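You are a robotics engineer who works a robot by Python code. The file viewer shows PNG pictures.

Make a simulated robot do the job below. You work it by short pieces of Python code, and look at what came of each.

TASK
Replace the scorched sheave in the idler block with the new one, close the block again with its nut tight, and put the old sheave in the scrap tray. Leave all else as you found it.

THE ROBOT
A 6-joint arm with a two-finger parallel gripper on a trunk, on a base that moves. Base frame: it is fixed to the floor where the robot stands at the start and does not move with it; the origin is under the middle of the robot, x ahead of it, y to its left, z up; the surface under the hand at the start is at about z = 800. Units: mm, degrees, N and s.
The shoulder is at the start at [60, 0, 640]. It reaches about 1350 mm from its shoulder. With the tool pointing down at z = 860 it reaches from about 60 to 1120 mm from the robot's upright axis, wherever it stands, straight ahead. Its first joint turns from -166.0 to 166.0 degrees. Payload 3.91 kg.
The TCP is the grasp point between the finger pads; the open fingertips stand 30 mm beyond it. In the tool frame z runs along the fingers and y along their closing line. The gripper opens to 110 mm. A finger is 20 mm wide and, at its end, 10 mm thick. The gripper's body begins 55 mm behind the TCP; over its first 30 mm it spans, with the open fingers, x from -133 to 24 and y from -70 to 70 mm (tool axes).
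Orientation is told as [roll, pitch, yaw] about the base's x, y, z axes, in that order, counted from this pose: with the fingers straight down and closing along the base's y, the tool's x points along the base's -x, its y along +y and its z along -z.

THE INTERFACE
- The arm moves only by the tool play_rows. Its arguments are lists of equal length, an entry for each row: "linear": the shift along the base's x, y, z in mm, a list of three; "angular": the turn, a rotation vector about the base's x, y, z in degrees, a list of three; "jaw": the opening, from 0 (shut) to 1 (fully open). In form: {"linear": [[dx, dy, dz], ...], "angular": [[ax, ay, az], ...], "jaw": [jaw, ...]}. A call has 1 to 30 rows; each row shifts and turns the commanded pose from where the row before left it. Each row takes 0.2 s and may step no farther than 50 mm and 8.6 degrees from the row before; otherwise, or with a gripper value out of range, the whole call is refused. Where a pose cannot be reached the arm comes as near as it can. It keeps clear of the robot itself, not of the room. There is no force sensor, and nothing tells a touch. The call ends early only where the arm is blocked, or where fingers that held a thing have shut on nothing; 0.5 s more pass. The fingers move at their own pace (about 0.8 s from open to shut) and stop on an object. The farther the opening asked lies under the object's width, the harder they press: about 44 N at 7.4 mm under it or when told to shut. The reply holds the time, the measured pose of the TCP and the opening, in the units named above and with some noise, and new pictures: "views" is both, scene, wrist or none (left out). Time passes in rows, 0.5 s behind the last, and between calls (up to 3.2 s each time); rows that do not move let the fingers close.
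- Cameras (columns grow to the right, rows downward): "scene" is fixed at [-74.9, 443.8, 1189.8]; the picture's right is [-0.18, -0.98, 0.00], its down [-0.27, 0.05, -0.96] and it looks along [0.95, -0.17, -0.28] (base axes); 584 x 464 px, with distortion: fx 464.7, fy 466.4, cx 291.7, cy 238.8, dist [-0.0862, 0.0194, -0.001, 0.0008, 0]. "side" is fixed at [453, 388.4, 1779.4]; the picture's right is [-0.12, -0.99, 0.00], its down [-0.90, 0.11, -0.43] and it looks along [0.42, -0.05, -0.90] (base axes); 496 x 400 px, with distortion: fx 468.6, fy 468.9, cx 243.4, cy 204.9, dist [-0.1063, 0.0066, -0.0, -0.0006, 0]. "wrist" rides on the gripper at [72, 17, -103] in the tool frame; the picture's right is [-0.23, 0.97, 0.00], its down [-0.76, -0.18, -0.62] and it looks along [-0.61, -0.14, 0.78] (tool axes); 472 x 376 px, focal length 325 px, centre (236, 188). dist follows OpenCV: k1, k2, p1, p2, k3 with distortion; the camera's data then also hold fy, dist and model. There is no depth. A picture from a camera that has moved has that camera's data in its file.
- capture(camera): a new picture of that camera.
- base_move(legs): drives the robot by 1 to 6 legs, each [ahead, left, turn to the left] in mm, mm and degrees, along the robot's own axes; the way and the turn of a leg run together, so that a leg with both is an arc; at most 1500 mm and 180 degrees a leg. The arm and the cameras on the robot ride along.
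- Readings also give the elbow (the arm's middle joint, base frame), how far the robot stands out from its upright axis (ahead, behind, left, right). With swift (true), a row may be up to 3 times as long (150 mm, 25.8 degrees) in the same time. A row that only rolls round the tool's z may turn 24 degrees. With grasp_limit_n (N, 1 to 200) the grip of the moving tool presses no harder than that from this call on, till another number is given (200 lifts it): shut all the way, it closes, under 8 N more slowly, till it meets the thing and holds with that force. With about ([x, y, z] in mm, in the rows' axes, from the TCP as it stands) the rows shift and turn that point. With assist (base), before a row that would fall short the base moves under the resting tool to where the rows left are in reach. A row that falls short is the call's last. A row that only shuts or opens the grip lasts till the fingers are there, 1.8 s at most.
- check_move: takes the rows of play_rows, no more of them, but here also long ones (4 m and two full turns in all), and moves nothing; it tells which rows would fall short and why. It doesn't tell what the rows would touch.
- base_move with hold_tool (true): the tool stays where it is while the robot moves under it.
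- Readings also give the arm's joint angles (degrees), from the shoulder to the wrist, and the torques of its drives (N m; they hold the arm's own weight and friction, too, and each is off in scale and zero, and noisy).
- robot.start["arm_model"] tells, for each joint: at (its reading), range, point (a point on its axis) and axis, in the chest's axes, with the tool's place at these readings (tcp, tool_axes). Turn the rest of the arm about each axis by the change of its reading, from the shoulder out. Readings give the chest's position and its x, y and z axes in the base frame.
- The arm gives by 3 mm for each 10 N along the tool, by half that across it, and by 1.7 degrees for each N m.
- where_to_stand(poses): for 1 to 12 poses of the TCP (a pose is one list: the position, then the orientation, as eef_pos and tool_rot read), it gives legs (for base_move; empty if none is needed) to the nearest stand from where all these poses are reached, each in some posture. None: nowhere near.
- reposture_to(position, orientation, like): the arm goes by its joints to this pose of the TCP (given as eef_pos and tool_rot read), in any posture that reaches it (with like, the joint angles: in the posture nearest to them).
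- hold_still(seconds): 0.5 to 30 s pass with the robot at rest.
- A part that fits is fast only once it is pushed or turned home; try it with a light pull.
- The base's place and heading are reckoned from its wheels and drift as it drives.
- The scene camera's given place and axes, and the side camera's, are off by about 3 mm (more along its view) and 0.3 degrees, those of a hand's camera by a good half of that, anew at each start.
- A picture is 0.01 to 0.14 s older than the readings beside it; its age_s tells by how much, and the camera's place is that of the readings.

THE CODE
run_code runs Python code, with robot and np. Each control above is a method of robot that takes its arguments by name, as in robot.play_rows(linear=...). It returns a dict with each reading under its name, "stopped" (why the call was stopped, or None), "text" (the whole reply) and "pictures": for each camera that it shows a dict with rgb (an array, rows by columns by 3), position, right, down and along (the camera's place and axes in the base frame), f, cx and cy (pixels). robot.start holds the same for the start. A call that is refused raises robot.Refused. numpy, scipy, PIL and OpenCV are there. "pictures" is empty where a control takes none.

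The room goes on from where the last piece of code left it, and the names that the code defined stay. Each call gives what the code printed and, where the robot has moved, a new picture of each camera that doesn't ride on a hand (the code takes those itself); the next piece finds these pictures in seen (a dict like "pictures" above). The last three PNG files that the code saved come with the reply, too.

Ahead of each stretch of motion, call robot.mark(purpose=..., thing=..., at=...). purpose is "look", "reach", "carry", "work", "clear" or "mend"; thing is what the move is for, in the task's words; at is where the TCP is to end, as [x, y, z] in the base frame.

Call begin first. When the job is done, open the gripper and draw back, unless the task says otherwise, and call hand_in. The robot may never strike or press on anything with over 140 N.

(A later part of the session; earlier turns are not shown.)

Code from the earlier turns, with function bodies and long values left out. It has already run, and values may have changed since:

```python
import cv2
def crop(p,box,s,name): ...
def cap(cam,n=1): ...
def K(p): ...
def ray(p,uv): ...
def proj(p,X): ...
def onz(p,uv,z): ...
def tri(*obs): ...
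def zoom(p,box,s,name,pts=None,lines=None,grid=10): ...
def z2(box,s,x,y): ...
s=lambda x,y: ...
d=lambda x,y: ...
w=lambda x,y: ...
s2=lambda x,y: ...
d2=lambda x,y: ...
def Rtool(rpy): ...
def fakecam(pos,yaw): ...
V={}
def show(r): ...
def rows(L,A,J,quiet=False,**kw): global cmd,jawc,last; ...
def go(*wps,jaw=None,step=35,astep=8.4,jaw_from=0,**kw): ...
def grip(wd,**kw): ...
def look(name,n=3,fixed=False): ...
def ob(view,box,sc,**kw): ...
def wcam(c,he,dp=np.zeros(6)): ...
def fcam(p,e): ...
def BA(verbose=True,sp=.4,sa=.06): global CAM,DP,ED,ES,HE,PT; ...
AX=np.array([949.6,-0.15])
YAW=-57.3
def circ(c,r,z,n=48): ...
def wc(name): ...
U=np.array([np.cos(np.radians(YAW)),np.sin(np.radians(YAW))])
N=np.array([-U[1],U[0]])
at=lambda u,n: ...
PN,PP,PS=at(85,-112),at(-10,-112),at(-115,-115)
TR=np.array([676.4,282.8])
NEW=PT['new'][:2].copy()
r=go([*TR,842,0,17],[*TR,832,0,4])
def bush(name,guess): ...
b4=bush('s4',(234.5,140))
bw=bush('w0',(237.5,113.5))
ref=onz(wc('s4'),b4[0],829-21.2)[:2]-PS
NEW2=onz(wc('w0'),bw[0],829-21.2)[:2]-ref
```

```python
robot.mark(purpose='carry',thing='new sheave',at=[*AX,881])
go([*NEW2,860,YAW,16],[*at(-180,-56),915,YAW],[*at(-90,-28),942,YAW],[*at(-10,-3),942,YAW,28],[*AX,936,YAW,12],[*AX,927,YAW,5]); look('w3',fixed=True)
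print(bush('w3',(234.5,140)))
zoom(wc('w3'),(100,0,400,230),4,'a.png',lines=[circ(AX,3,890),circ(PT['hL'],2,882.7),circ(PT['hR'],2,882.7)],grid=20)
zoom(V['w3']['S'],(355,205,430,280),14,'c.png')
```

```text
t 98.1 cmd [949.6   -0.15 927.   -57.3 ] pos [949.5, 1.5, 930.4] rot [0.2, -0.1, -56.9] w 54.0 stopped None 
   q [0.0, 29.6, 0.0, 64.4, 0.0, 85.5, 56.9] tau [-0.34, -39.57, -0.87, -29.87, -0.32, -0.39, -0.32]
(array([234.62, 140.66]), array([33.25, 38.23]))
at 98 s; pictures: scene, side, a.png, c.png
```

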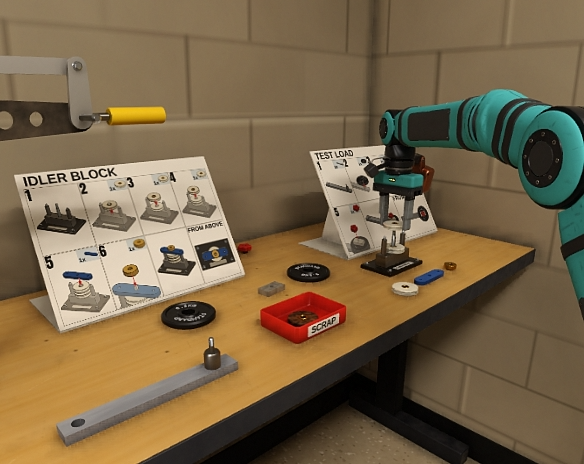

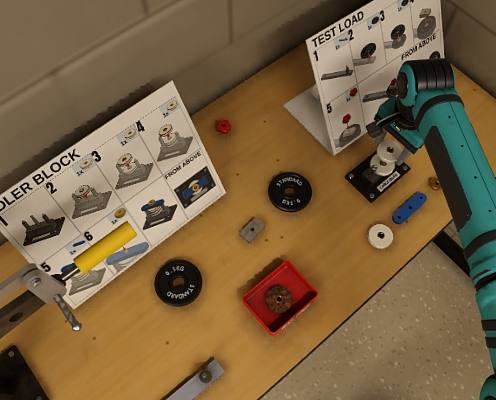

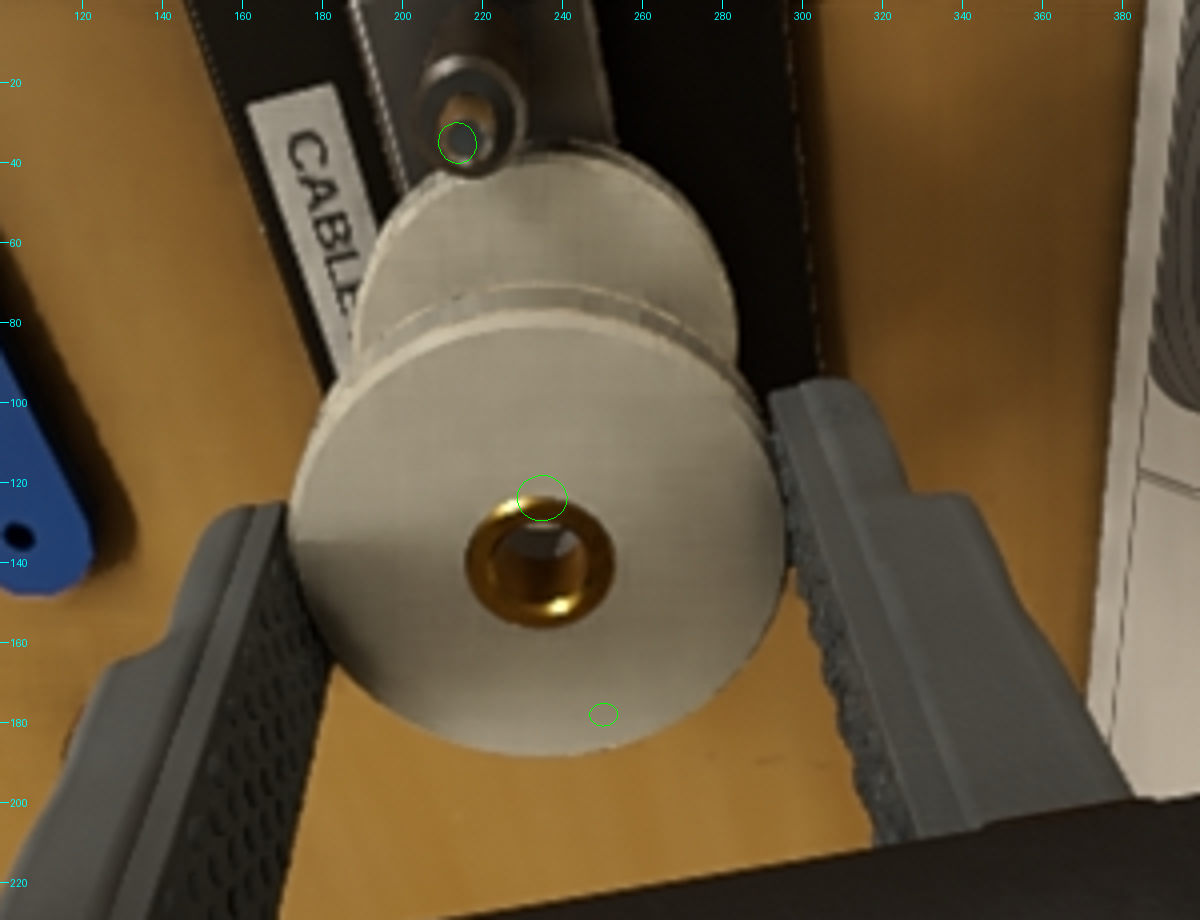

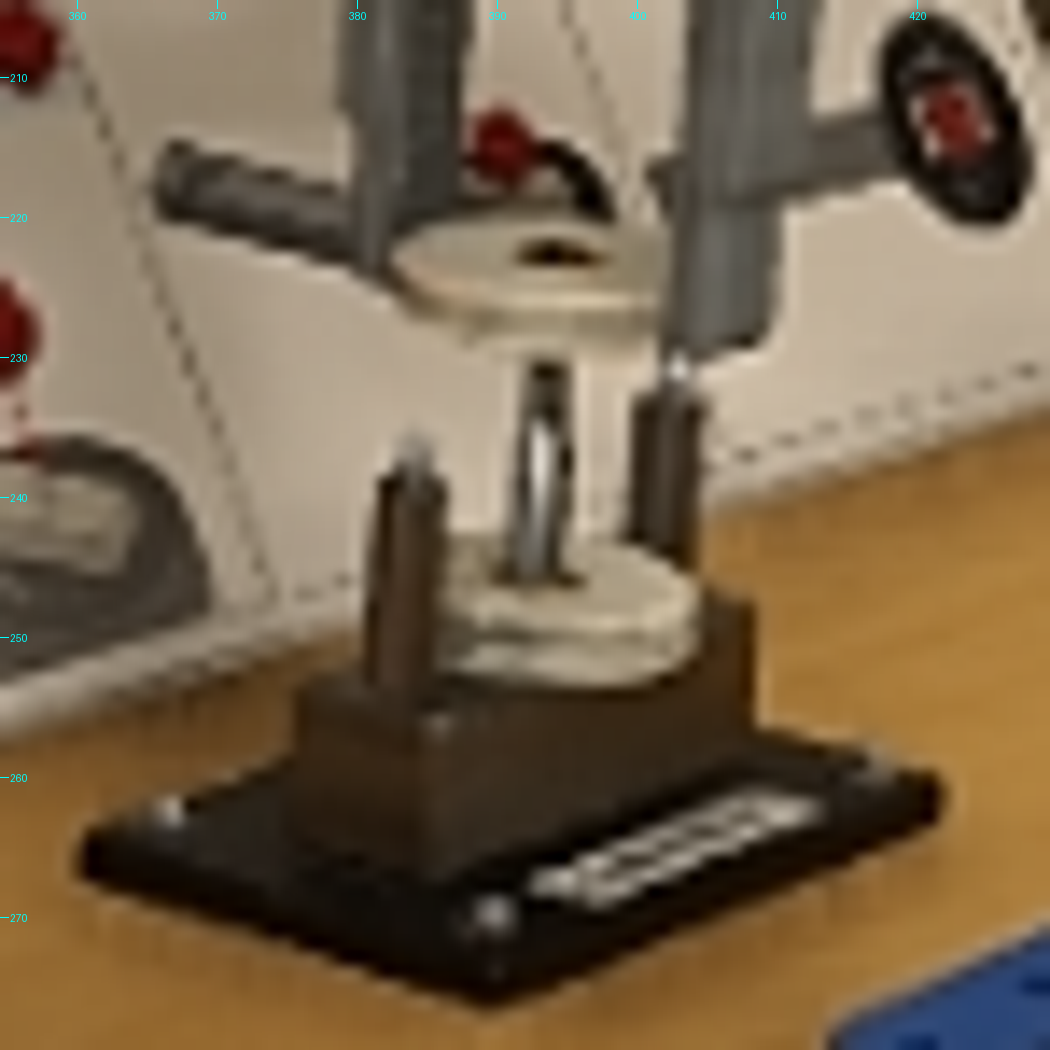

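```python
T=at(0.1,0.4)
for k,zz in enumerate([915,901]):
    r=go([*T,zz,YAW],step=3); look('w4%d'%k)
    if r['joint torques'][3]>-25.5: break
else:
    r=go([*T,886,YAW,4],[*T,880.0,YAW,2.5])
look('w5',fixed=True); print(bush('w5',(234.5,140)))
zoom(wc('w5'),(100,0,400,230),4,'a.png',lines=[circ(AX,3,890),circ(AX,28,860)],grid=20)
zoom(V['w5']['S'],(355,205,430,280),14,'c.png')
```

```text
t 99.4 cmd [949.99  -0.02 915.   -57.3 ] pos [949.0, 1.0, 916.9] rot [0.2, -0.1, -56.9] w 54.0 stopped None 
   q [-0.1, 29.7, 0.0, 65.6, 0.0, 84.2, 56.9] tau [0.45, -40.72, -1.0, -29.05, -0.3, -0.3, -0.5]
t 100.7 cmd [949.99  -0.02 901.   -57.3 ] pos [950.1, 0.8, 902.8] rot [0.2, -0.1, -56.9] w 54.0 stopped None 
   q [0.0, 29.8, 0.0, 66.9, 0.0, 82.8, 56.9] tau [-0.89, -39.64, 0.07, -29.03, -0.12, -0.3, -0.55]
t 102.3 cmd [949.99  -0.02 880.   -57.3 ] pos [949.2, 1.4, 883.8] rot [0.2, -0.1, -56.9] w 54.0 stopped None 
   q [0.0, 29.9, 0.0, 68.9, 0.0, 80.7, 56.9] tau [-0.17, -37.28, -0.15, -26.0, -0.13, -0.52, -0.53]
(array([239.81, 145.78]), array([36.07, 49.8 ]))
at 102 s; pictures: scene, side, a.png, c.png
```

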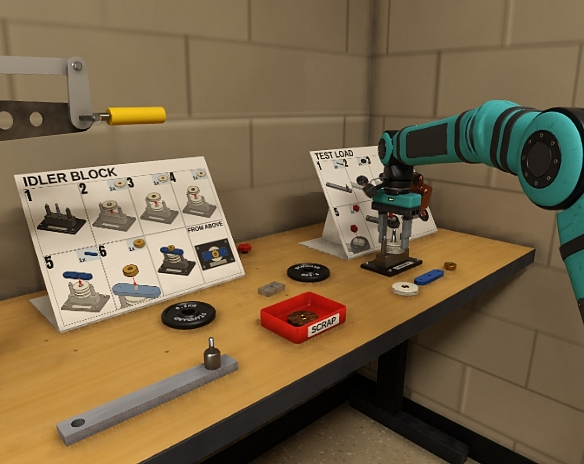

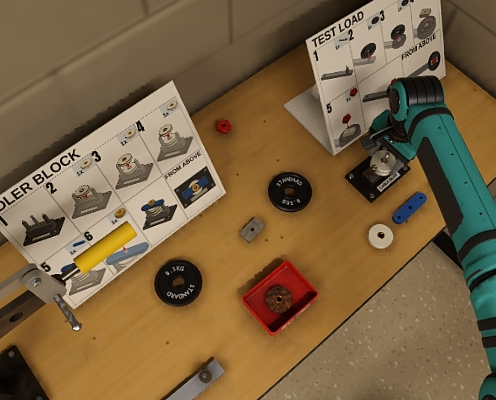

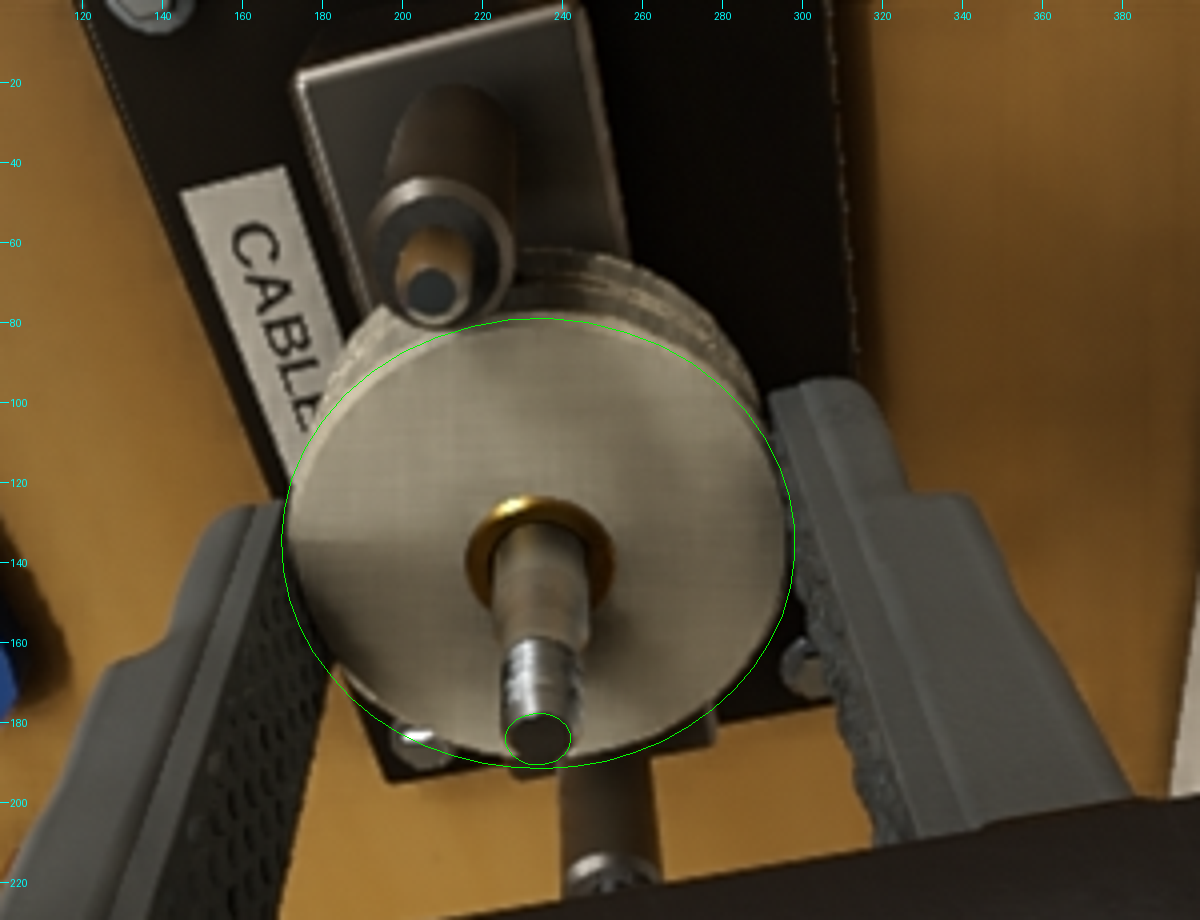

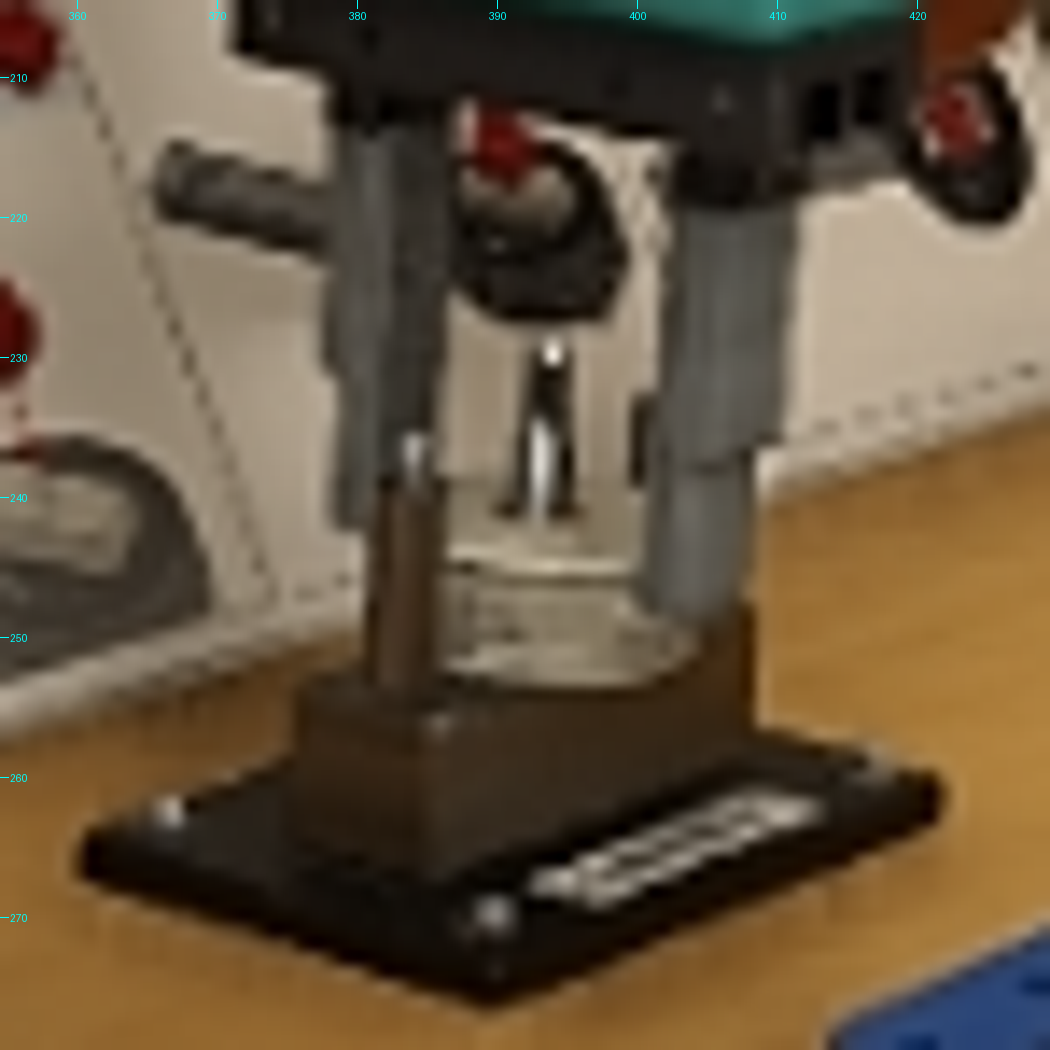

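```python
robot.mark(purpose='clear',thing='new sheave',at=[*T,935])
grip(72,quiet=True)
robot.mark(purpose='reach',thing='top sheave',at=[*PS,829])
go([*T,935,YAW,19],[*at(-35,-42),939,YAW,30],[*at(-100,-104),902,YAW],[*PS,860,YAW],[*PS,845,YAW,15]); look('t0',fixed=True)
b=bush('t0',(233,124)); PS2=onz(wc('t0'),b[0],829-21.2)[:2]-ref; print(b,PS2-PS)
assert np.linalg.norm(PS2-PS)<3
PS2=(PS2+PS-0.7*N)/2
go([*PS2,829.0,YAW],step=5.5); look('t1'); print(bush('t1',(234.5,140)))
grip(0); look('t2'); print(bush('t2',(234.5,140)))
zoom(wc('t2'),(100,0,400,230),4,'a.png',grid=20)
zoom(V['t0']['D'],(330,120,450,260),8,'b.png')
```

```text
t 105.6 cmd [790.7  34.5 845.  -57.3] pos [792.2, 34.7, 847.5] rot [0.2, -0.1, -56.9] w 72.1 stopped None 
   q [-2.8, 14.9, 0.0, 95.3, 0.0, 69.4, 59.6] tau [-0.05, -29.71, 0.41, -28.23, -0.1, -0.37, -0.51]
(array([233.09, 124.48]), array([31.5 , 34.85])) [-0.5 -0.8]
t 106.5 cmd [790.15  33.91 829.   -57.3 ] pos [790.3, 34.8, 830.7] rot [0.2, -0.1, -56.9] w 72.1 stopped None 
   q [-2.8, 15.2, 0.0, 96.5, 0.0, 67.8, 59.6] tau [-0.38, -29.82, -0.21, -29.14, -0.32, -0.46, -0.39]
(array([235.28, 141.09]), array([32.89, 37.82]))
t 107.9 cmd [790.15  33.91 829.   -57.3 ] pos [790.0, 34.4, 830.5] rot [0.1, -0.1, -56.9] w 54.2 stopped None 
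   q [-2.7, 15.2, 0.0, 96.5, 0.0, 67.9, 59.6] tau [-0.22, -28.51, -0.51, -27.01, -0.15, -0.33, -0.39]
(array([234.86, 141.12]), array([33.  , 38.21]))
at 108 s; pictures: scene, side, a.png, b.png
```

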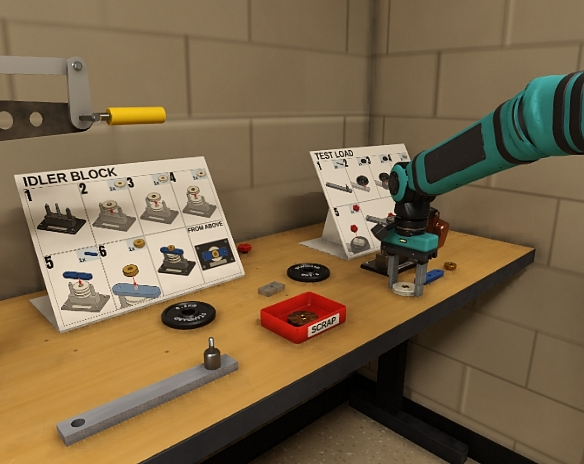

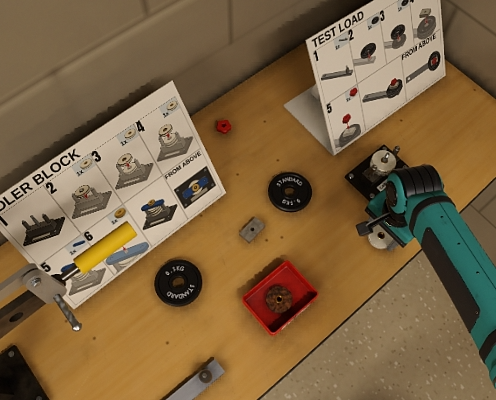

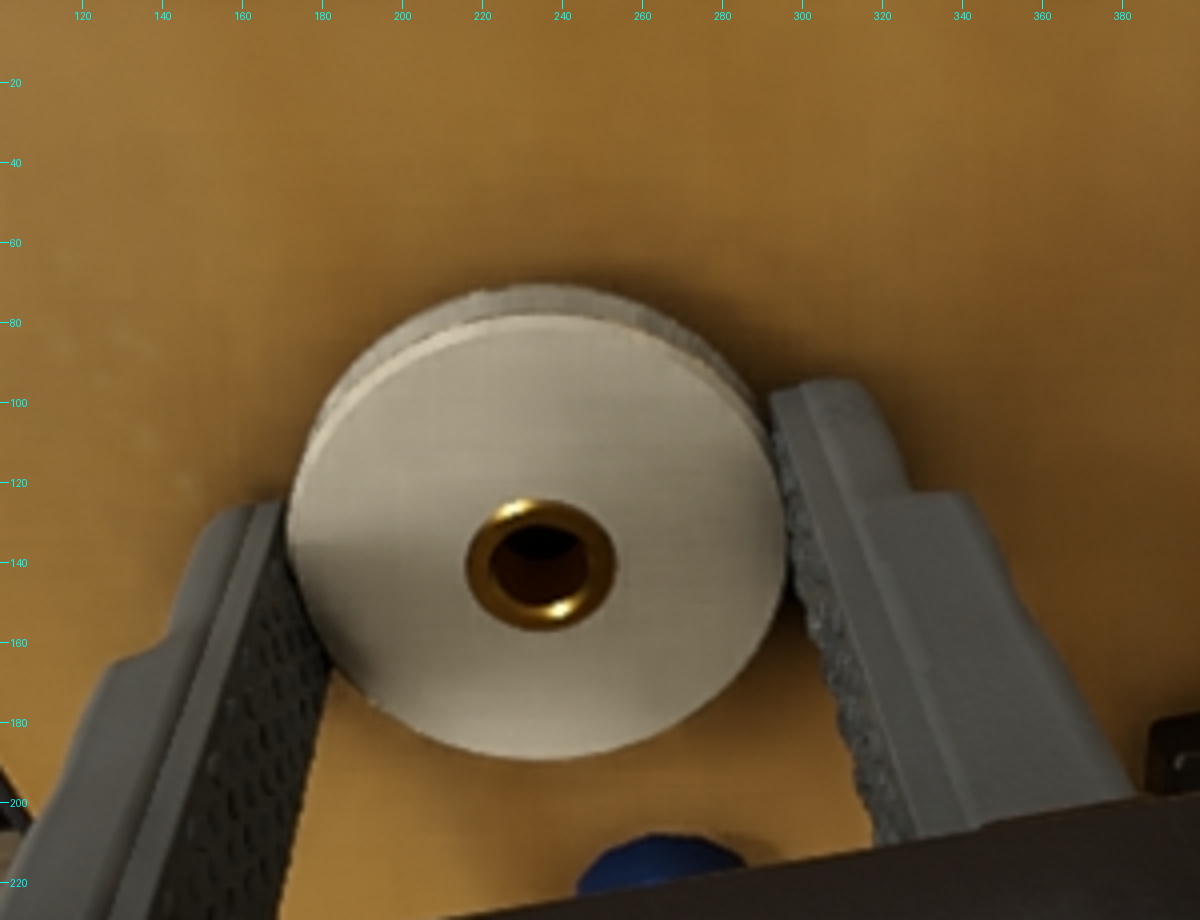

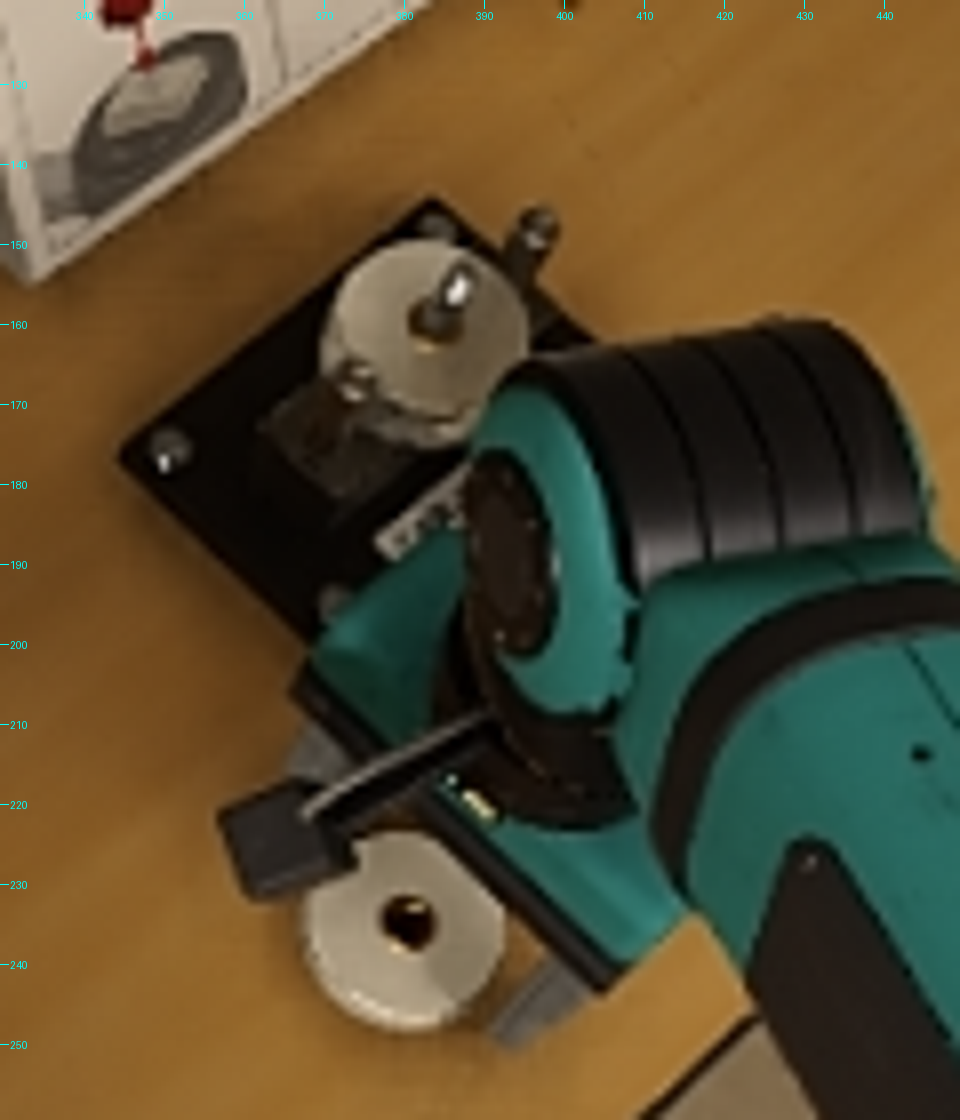

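```python
T=at(-0.1,0.3)
robot.mark(purpose='carry',thing='top sheave',at=[*T,893])
go([*PS2,860,YAW,16],[*at(-100,-100),918,YAW],[*at(-50,-50),942,YAW],[*at(-7,-7),942,YAW,28],[*T,936,YAW,12],[*T,927,YAW,5]); look('t3')
for k,zz in enumerate([915,901]):
    r=go([*T,zz,YAW],step=3); look('t4%d'%k)
    if r['joint torques'][3]>-25.5: break
else:
    r=go([*T,892.0,YAW,3])
look('t5',fixed=True)
zoom(wc('t5'),(100,0,400,230),4,'a.png',lines=[circ(AX,3,890),circ(AX,28,872)],grid=20)
zoom(V['t5']['S'],(355,205,430,280),14,'c.png')
```

```text
t 111.0 cmd [949.8   0.1 927.  -57.3] pos [948.7, 0.4, 928.5] rot [0.1, -0.1, -56.9] w 54.2 stopped None 
   q [0.0, 29.7, 0.0, 64.4, 0.0, 85.5, 56.9] tau [-0.07, -40.77, -0.1, -29.33, -0.1, -0.4, -0.54]
t 112.1 cmd [949.8   0.1 915.  -57.3] pos [950.2, 1.1, 916.0] rot [0.1, -0.1, -56.9] w 54.2 stopped None 
   q [0.0, 29.7, 0.0, 65.6, 0.0, 84.2, 56.9] tau [-0.7, -40.87, 0.17, -29.6, -0.18, -0.42, -0.38]
t 113.4 cmd [949.8   0.1 901.  -57.3] pos [949.2, 0.7, 901.1] rot [0.1, -0.1, -56.9] w 54.2 stopped None 
   q [-0.1, 29.8, 0.0, 67.1, -0.1, 82.7, 56.9] tau [-0.93, -40.91, 0.13, -28.3, 0.0, -0.28, -0.51]
t 114.3 cmd [949.8   0.1 892.  -57.3] pos [950.3, -0.3, 894.7] rot [0.2, -0.1, -56.9] w 54.2 stopped None 
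   q [0.0, 29.8, 0.0, 67.8, 0.0, 81.9, 56.9] tau [-0.56, -37.07, 0.6, -24.88, 0.18, -0.04, -0.57]
at 114 s; pictures: scene, side, a.png, c.png
```

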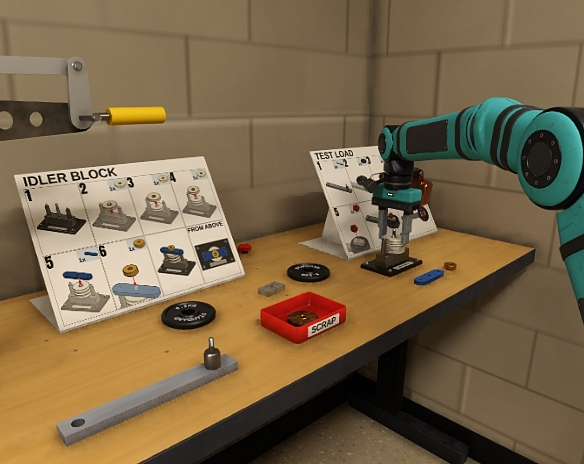

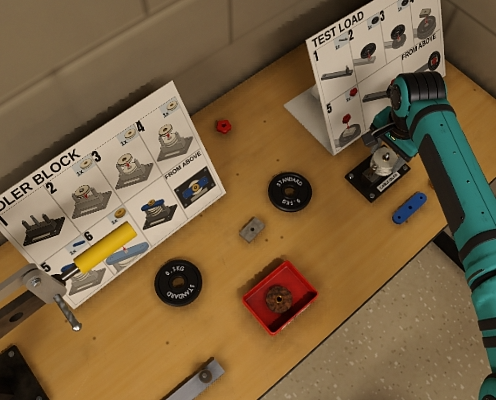

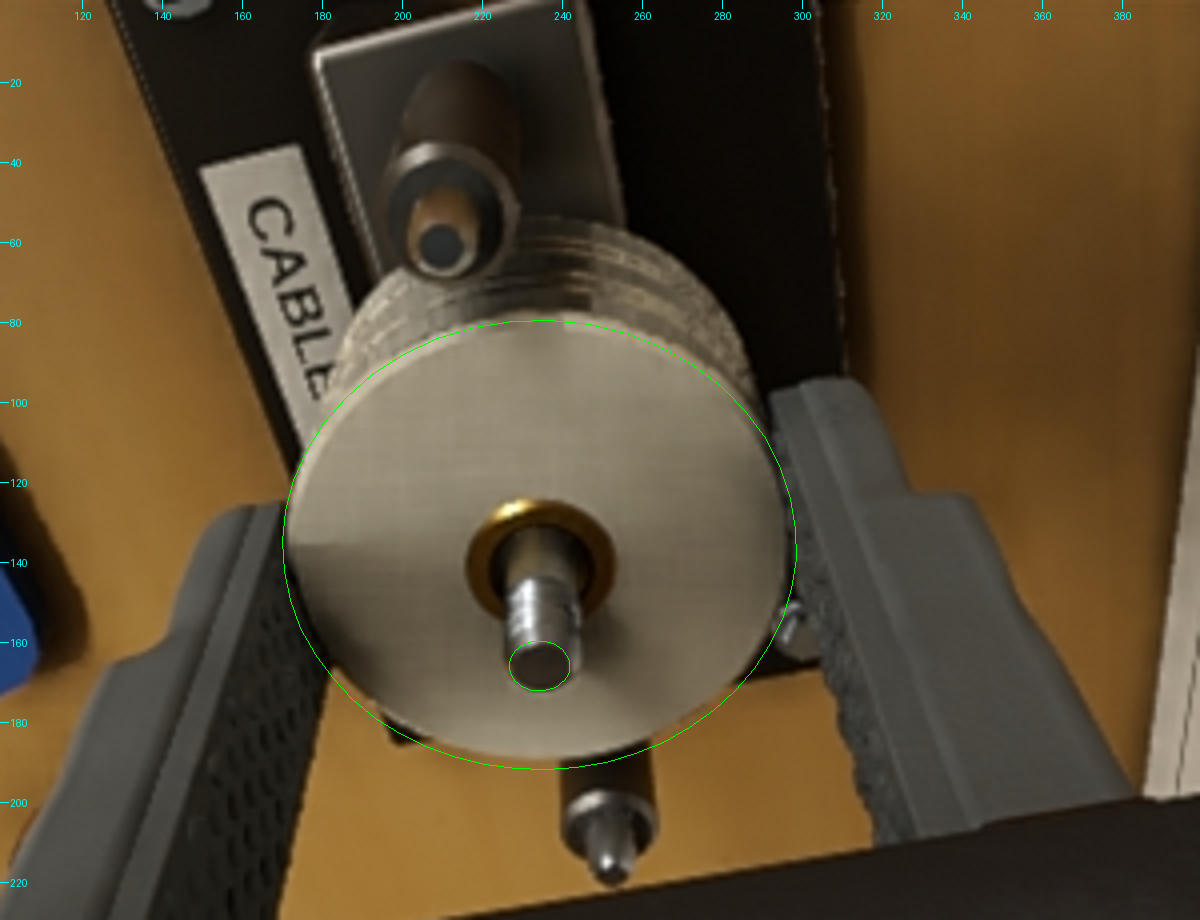

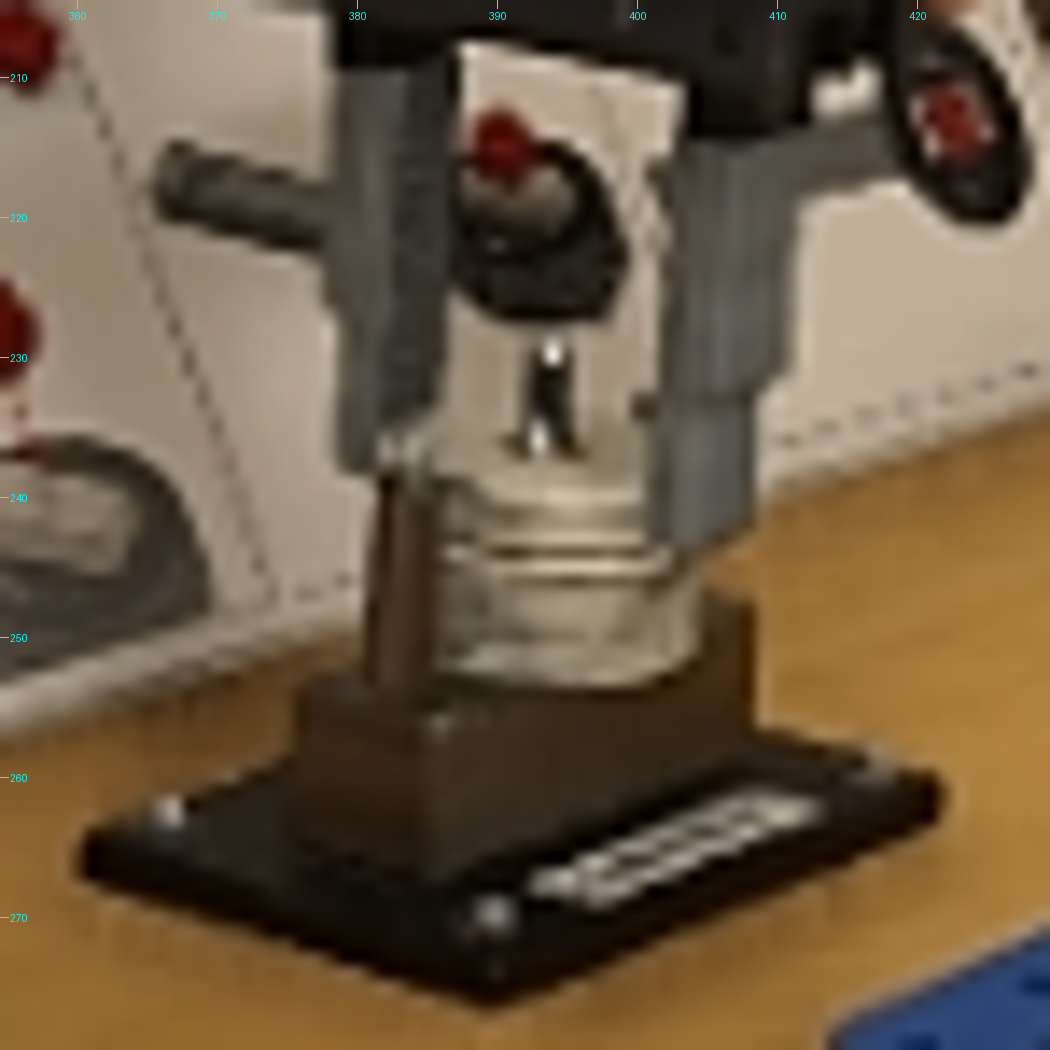

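```python
def hole(name,guess,h=14):
    im=cv2.resize(V[name]['rgb'],None,fx=4,fy=4,interpolation=cv2.INTER_CUBIC).astype(float)
    gx,gy=int((guess[0]+.5)*4),int((guess[1]+.5)*4);h*=4
    sub=im[gy-h:gy+h,gx-h:gx+h]; bl=sub[...,2]-sub[...,0]
    m=(bl<0.6*np.percentile(bl,65)).astype(np.uint8)
    cs=cv2.findContours(m,cv2.RETR_EXTERNAL,cv2.CHAIN_APPROX_NONE)[0]
    c=max(cs,key=lambda c:cv2.pointPolygonTest(c,(h,h),True))
    (x,y),ab,an=cv2.fitEllipse(c)
    return np.array([(x+gx-h+.5)/4-.5,(y+gy-h+.5)/4-.5])
def plate(name,c,z):
    cam=wc(name); g=proj(cam,[[*(c+k*39*U),z] for k in (-1,0,1)])
    uv=[hole(name,q) for q in g]; X=np.array([onz(cam,q,z)[:2] for q in uv])
    dd=X[2]-X[0]
    print(name,np.array(uv).round(2).tolist(),'off u,n',((X[0]+X[2])/2-c)@np.array([U,N]).T,'ang',np.degrees(np.arctan2(dd[1],dd[0])).round(2),'len',np.linalg.norm(dd).round(2))
    return (X[0]+X[2])/2
refp=plate('q4',PP,825.2-22.3)-PP
robot.mark(purpose='clear',thing='top sheave',at=[*T,935])
grip(70,quiet=True)
robot.mark(purpose='reach',thing='blue top plate of the idler block',at=[*PP,828.6])
go([*T,935,YAW,21],[*at(-4,-45),937,YAW,28],[*at(-9,-102),902,YAW],[*PP,860,YAW],[*PP,845,YAW,15],jaw=44,jaw_from=1); look('u0',fixed=True)
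PP2=plate('u0',PP,828-22.3)-refp; print(PP2-PP)
zoom(wc('u0'),(100,0,400,230),4,'a.png',grid=20)
```

```text
q4 [[210.5, 49.81], [234.06, 138.54], [251.58, 203.44]] off u,n [-0.29 -0.23] ang -57.41 len 77.92
t 117.4 cmd [849.95 -52.24 845.   -57.3 ] pos [847.9, -51.7, 845.8] rot [0.1, -0.1, -56.9] w 44.3 stopped None 
   q [3.8, 20.4, 0.0, 87.5, 0.0, 71.7, 53.1] tau [-0.67, -33.64, -0.04, -28.43, -0.29, -0.37, -0.44]
u0 [[216.01, 38.93], [236.8, 122.62], [252.08, 184.14]] off u,n [0.48 0.75] ang -57.63 len 78.02
[ 1.24 -0.12]
at 117 s; pictures: scene, side, a.png
```

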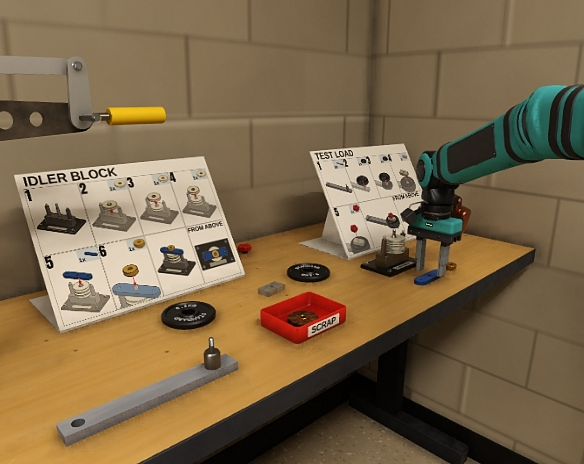

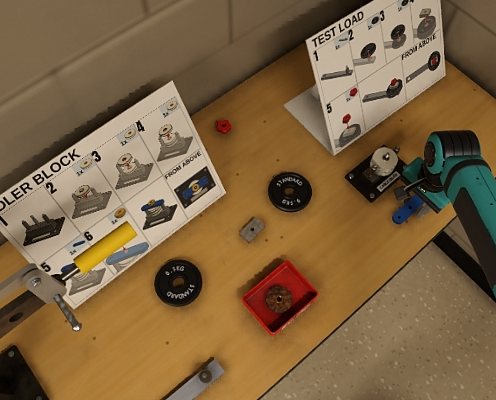

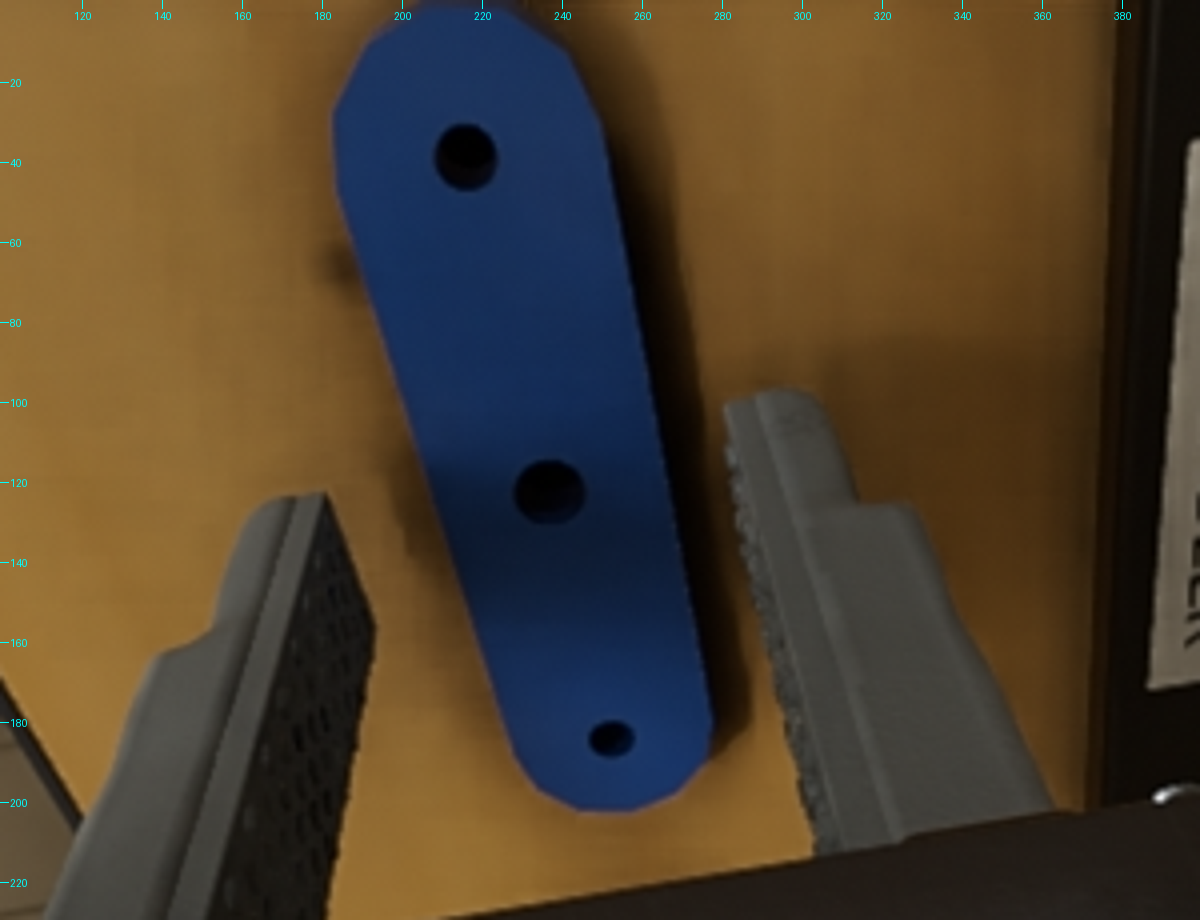

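```python
PP3=(PP+PP2)/2
go([*PP3,828.5,YAW],step=5.6); look('u1'); plate('u1',PP3,828.5-22.5)
grip(0); look('u2'); plate('u2',PP3,828.5-22.5)
robot.mark(purpose='carry',thing='blue top plate of the idler block',at=[*AX,905])
offp=plate('u2',PP3,828.5-22.5)-PP3-refp
T=at(0,0.2)-offp; print(T)
go([*PP3,858,YAW,15],[*at(-9,-98),915,YAW],[*at(-4,-50),940,YAW],[*at(-1,-8),940,YAW,24],[*T,934,YAW,12],[*T,925,YAW,5]); look('u3',fixed=True)
plate('u3',T,925-22.5)
zoom(wc('u3'),(100,0,400,230),4,'a.png',lines=[circ(PT['sR'],5,807.5)],grid=20)
zoom(V['u3']['S'],(355,205,430,280),14,'c.png')
```

```text
t 118.4 cmd [850.57 -52.3  828.5  -57.3 ] pos [849.6, -51.7, 829.6] rot [0.1, -0.1, -56.9] w 44.5 stopped None 
   q [3.8, 20.9, 0.0, 88.4, 0.0, 70.2, 53.1] tau [-0.07, -32.57, 0.25, -27.19, -0.26, -0.3, -0.46]
u1 [[211.54, 47.88], [234.65, 136.65], [251.44, 201.09]] off u,n [-1.25  0.16] ang -57.65 len 77.02
t 119.2 cmd [850.57 -52.3  828.5  -57.3 ] pos [850.2, -52.7, 830.3] rot [0.1, -0.1, -56.9] w 27.0 stopped None 
   q [3.8, 20.9, 0.0, 88.4, 0.0, 70.3, 53.1] tau [0.11, -33.14, 0.53, -26.2, 0.03, -0.27, -0.51]
u2 [[210.57, 48.2], [233.77, 137.09], [251.0, 201.99]] off u,n [-0.97 -0.21] ang -57.61 len 77.54
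u2 [[210.57, 48.2], [233.77, 137.09], [251.0, 201.99]] off u,n [-0.97 -0.21] ang -57.61 len 77.54
[950.12  -0.62]
t 121.8 cmd [950.12  -0.62 925.   -57.3 ] pos [950.7, 0.2, 925.9] rot [0.0, 0.0, -56.8] w 27.0 stopped None 
   q [0.0, 29.8, 0.0, 64.6, 0.0, 85.4, 56.9] tau [-0.12, -40.54, -0.83, -29.59, -0.36, -0.32, -0.49]
u3 [[210.75, 47.88], [233.81, 136.83], [251.04, 201.95]] off u,n [-1.02 -0.15] ang -57.67 len 77.62
at 122 s; pictures: scene, side, a.png, c.png
```

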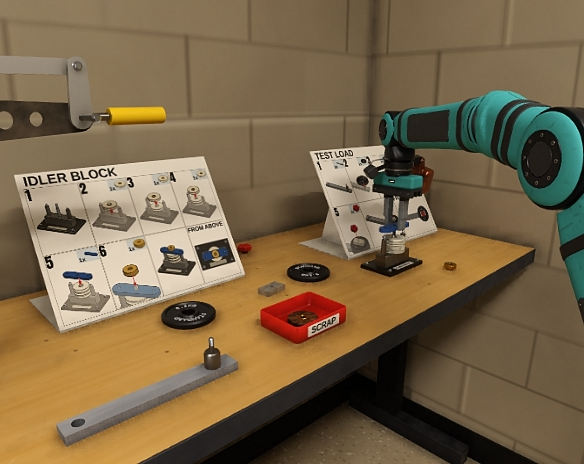

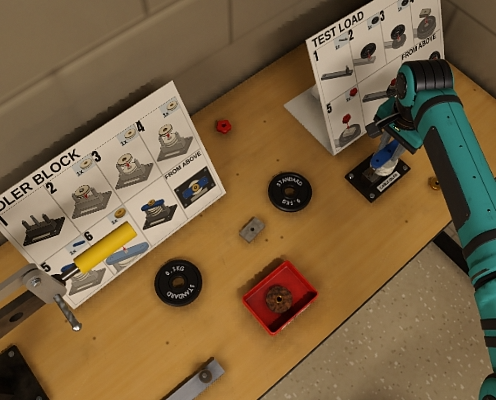

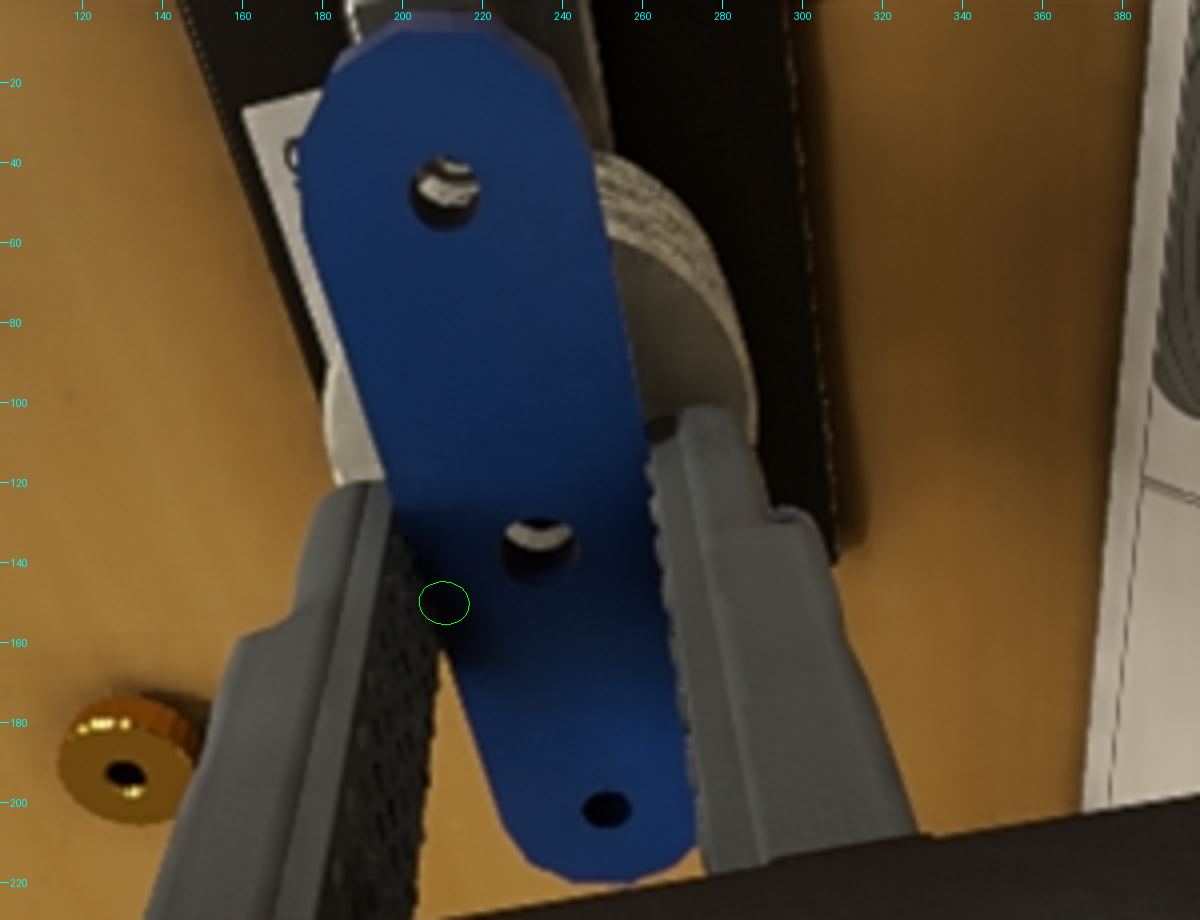

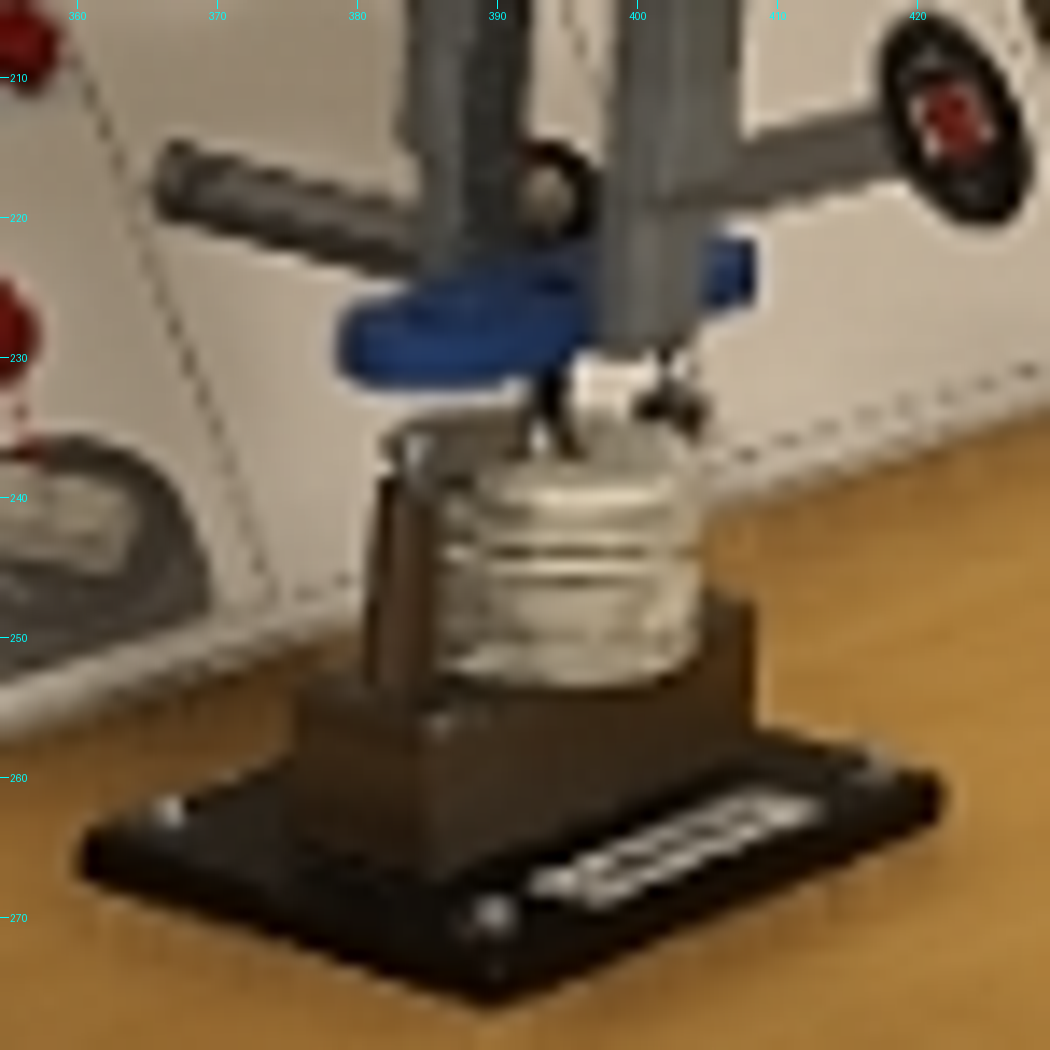

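```python
T=at(0.45,0.1)
for k,zz in enumerate([916,909.5]):
    r=go([*T,zz,YAW+0.1],step=2.3); look('u4%d'%k)
    if r['joint torques'][3]>-25.5: break
else:
    r=go([*T,903.3,YAW+0.1,2.2])
look('u5',fixed=True)
zoom(wc('u5'),(100,0,400,230),4,'a.png',grid=20)
zoom(V['u5']['S'],(355,205,430,280),14,'c.png')
```

```text
t 122.9 cmd [949.93  -0.47 916.   -57.2 ] pos [950.0, 0.4, 917.2] rot [0.0, -0.1, -56.8] w 27.0 stopped None 
   q [0.0, 29.8, 0.0, 65.4, 0.0, 84.4, 56.9] tau [-1.42, -39.99, 0.51, -29.35, -0.21, -0.29, -0.45]
t 124.4 cmd [949.93  -0.47 909.5  -57.2 ] pos [950.2, 0.1, 910.1] rot [0.1, -0.1, -56.8] w 27.0 stopped None 
   q [0.0, 29.7, 0.0, 66.2, -0.1, 83.6, 56.9] tau [-1.21, -41.26, -0.04, -29.24, 0.34, 0.27, -0.5]
t 125.2 cmd [949.93  -0.47 903.3  -57.2 ] pos [950.2, -1.2, 906.5] rot [0.1, -0.2, -57.0] w 27.0 stopped None 
   q [0.0, 29.7, 0.0, 66.6, 0.0, 83.1, 56.9] tau [-0.55, -38.85, -0.27, -24.8, 0.13, 0.25, -0.63]
at 125 s; pictures: scene, side, a.png, c.png
```

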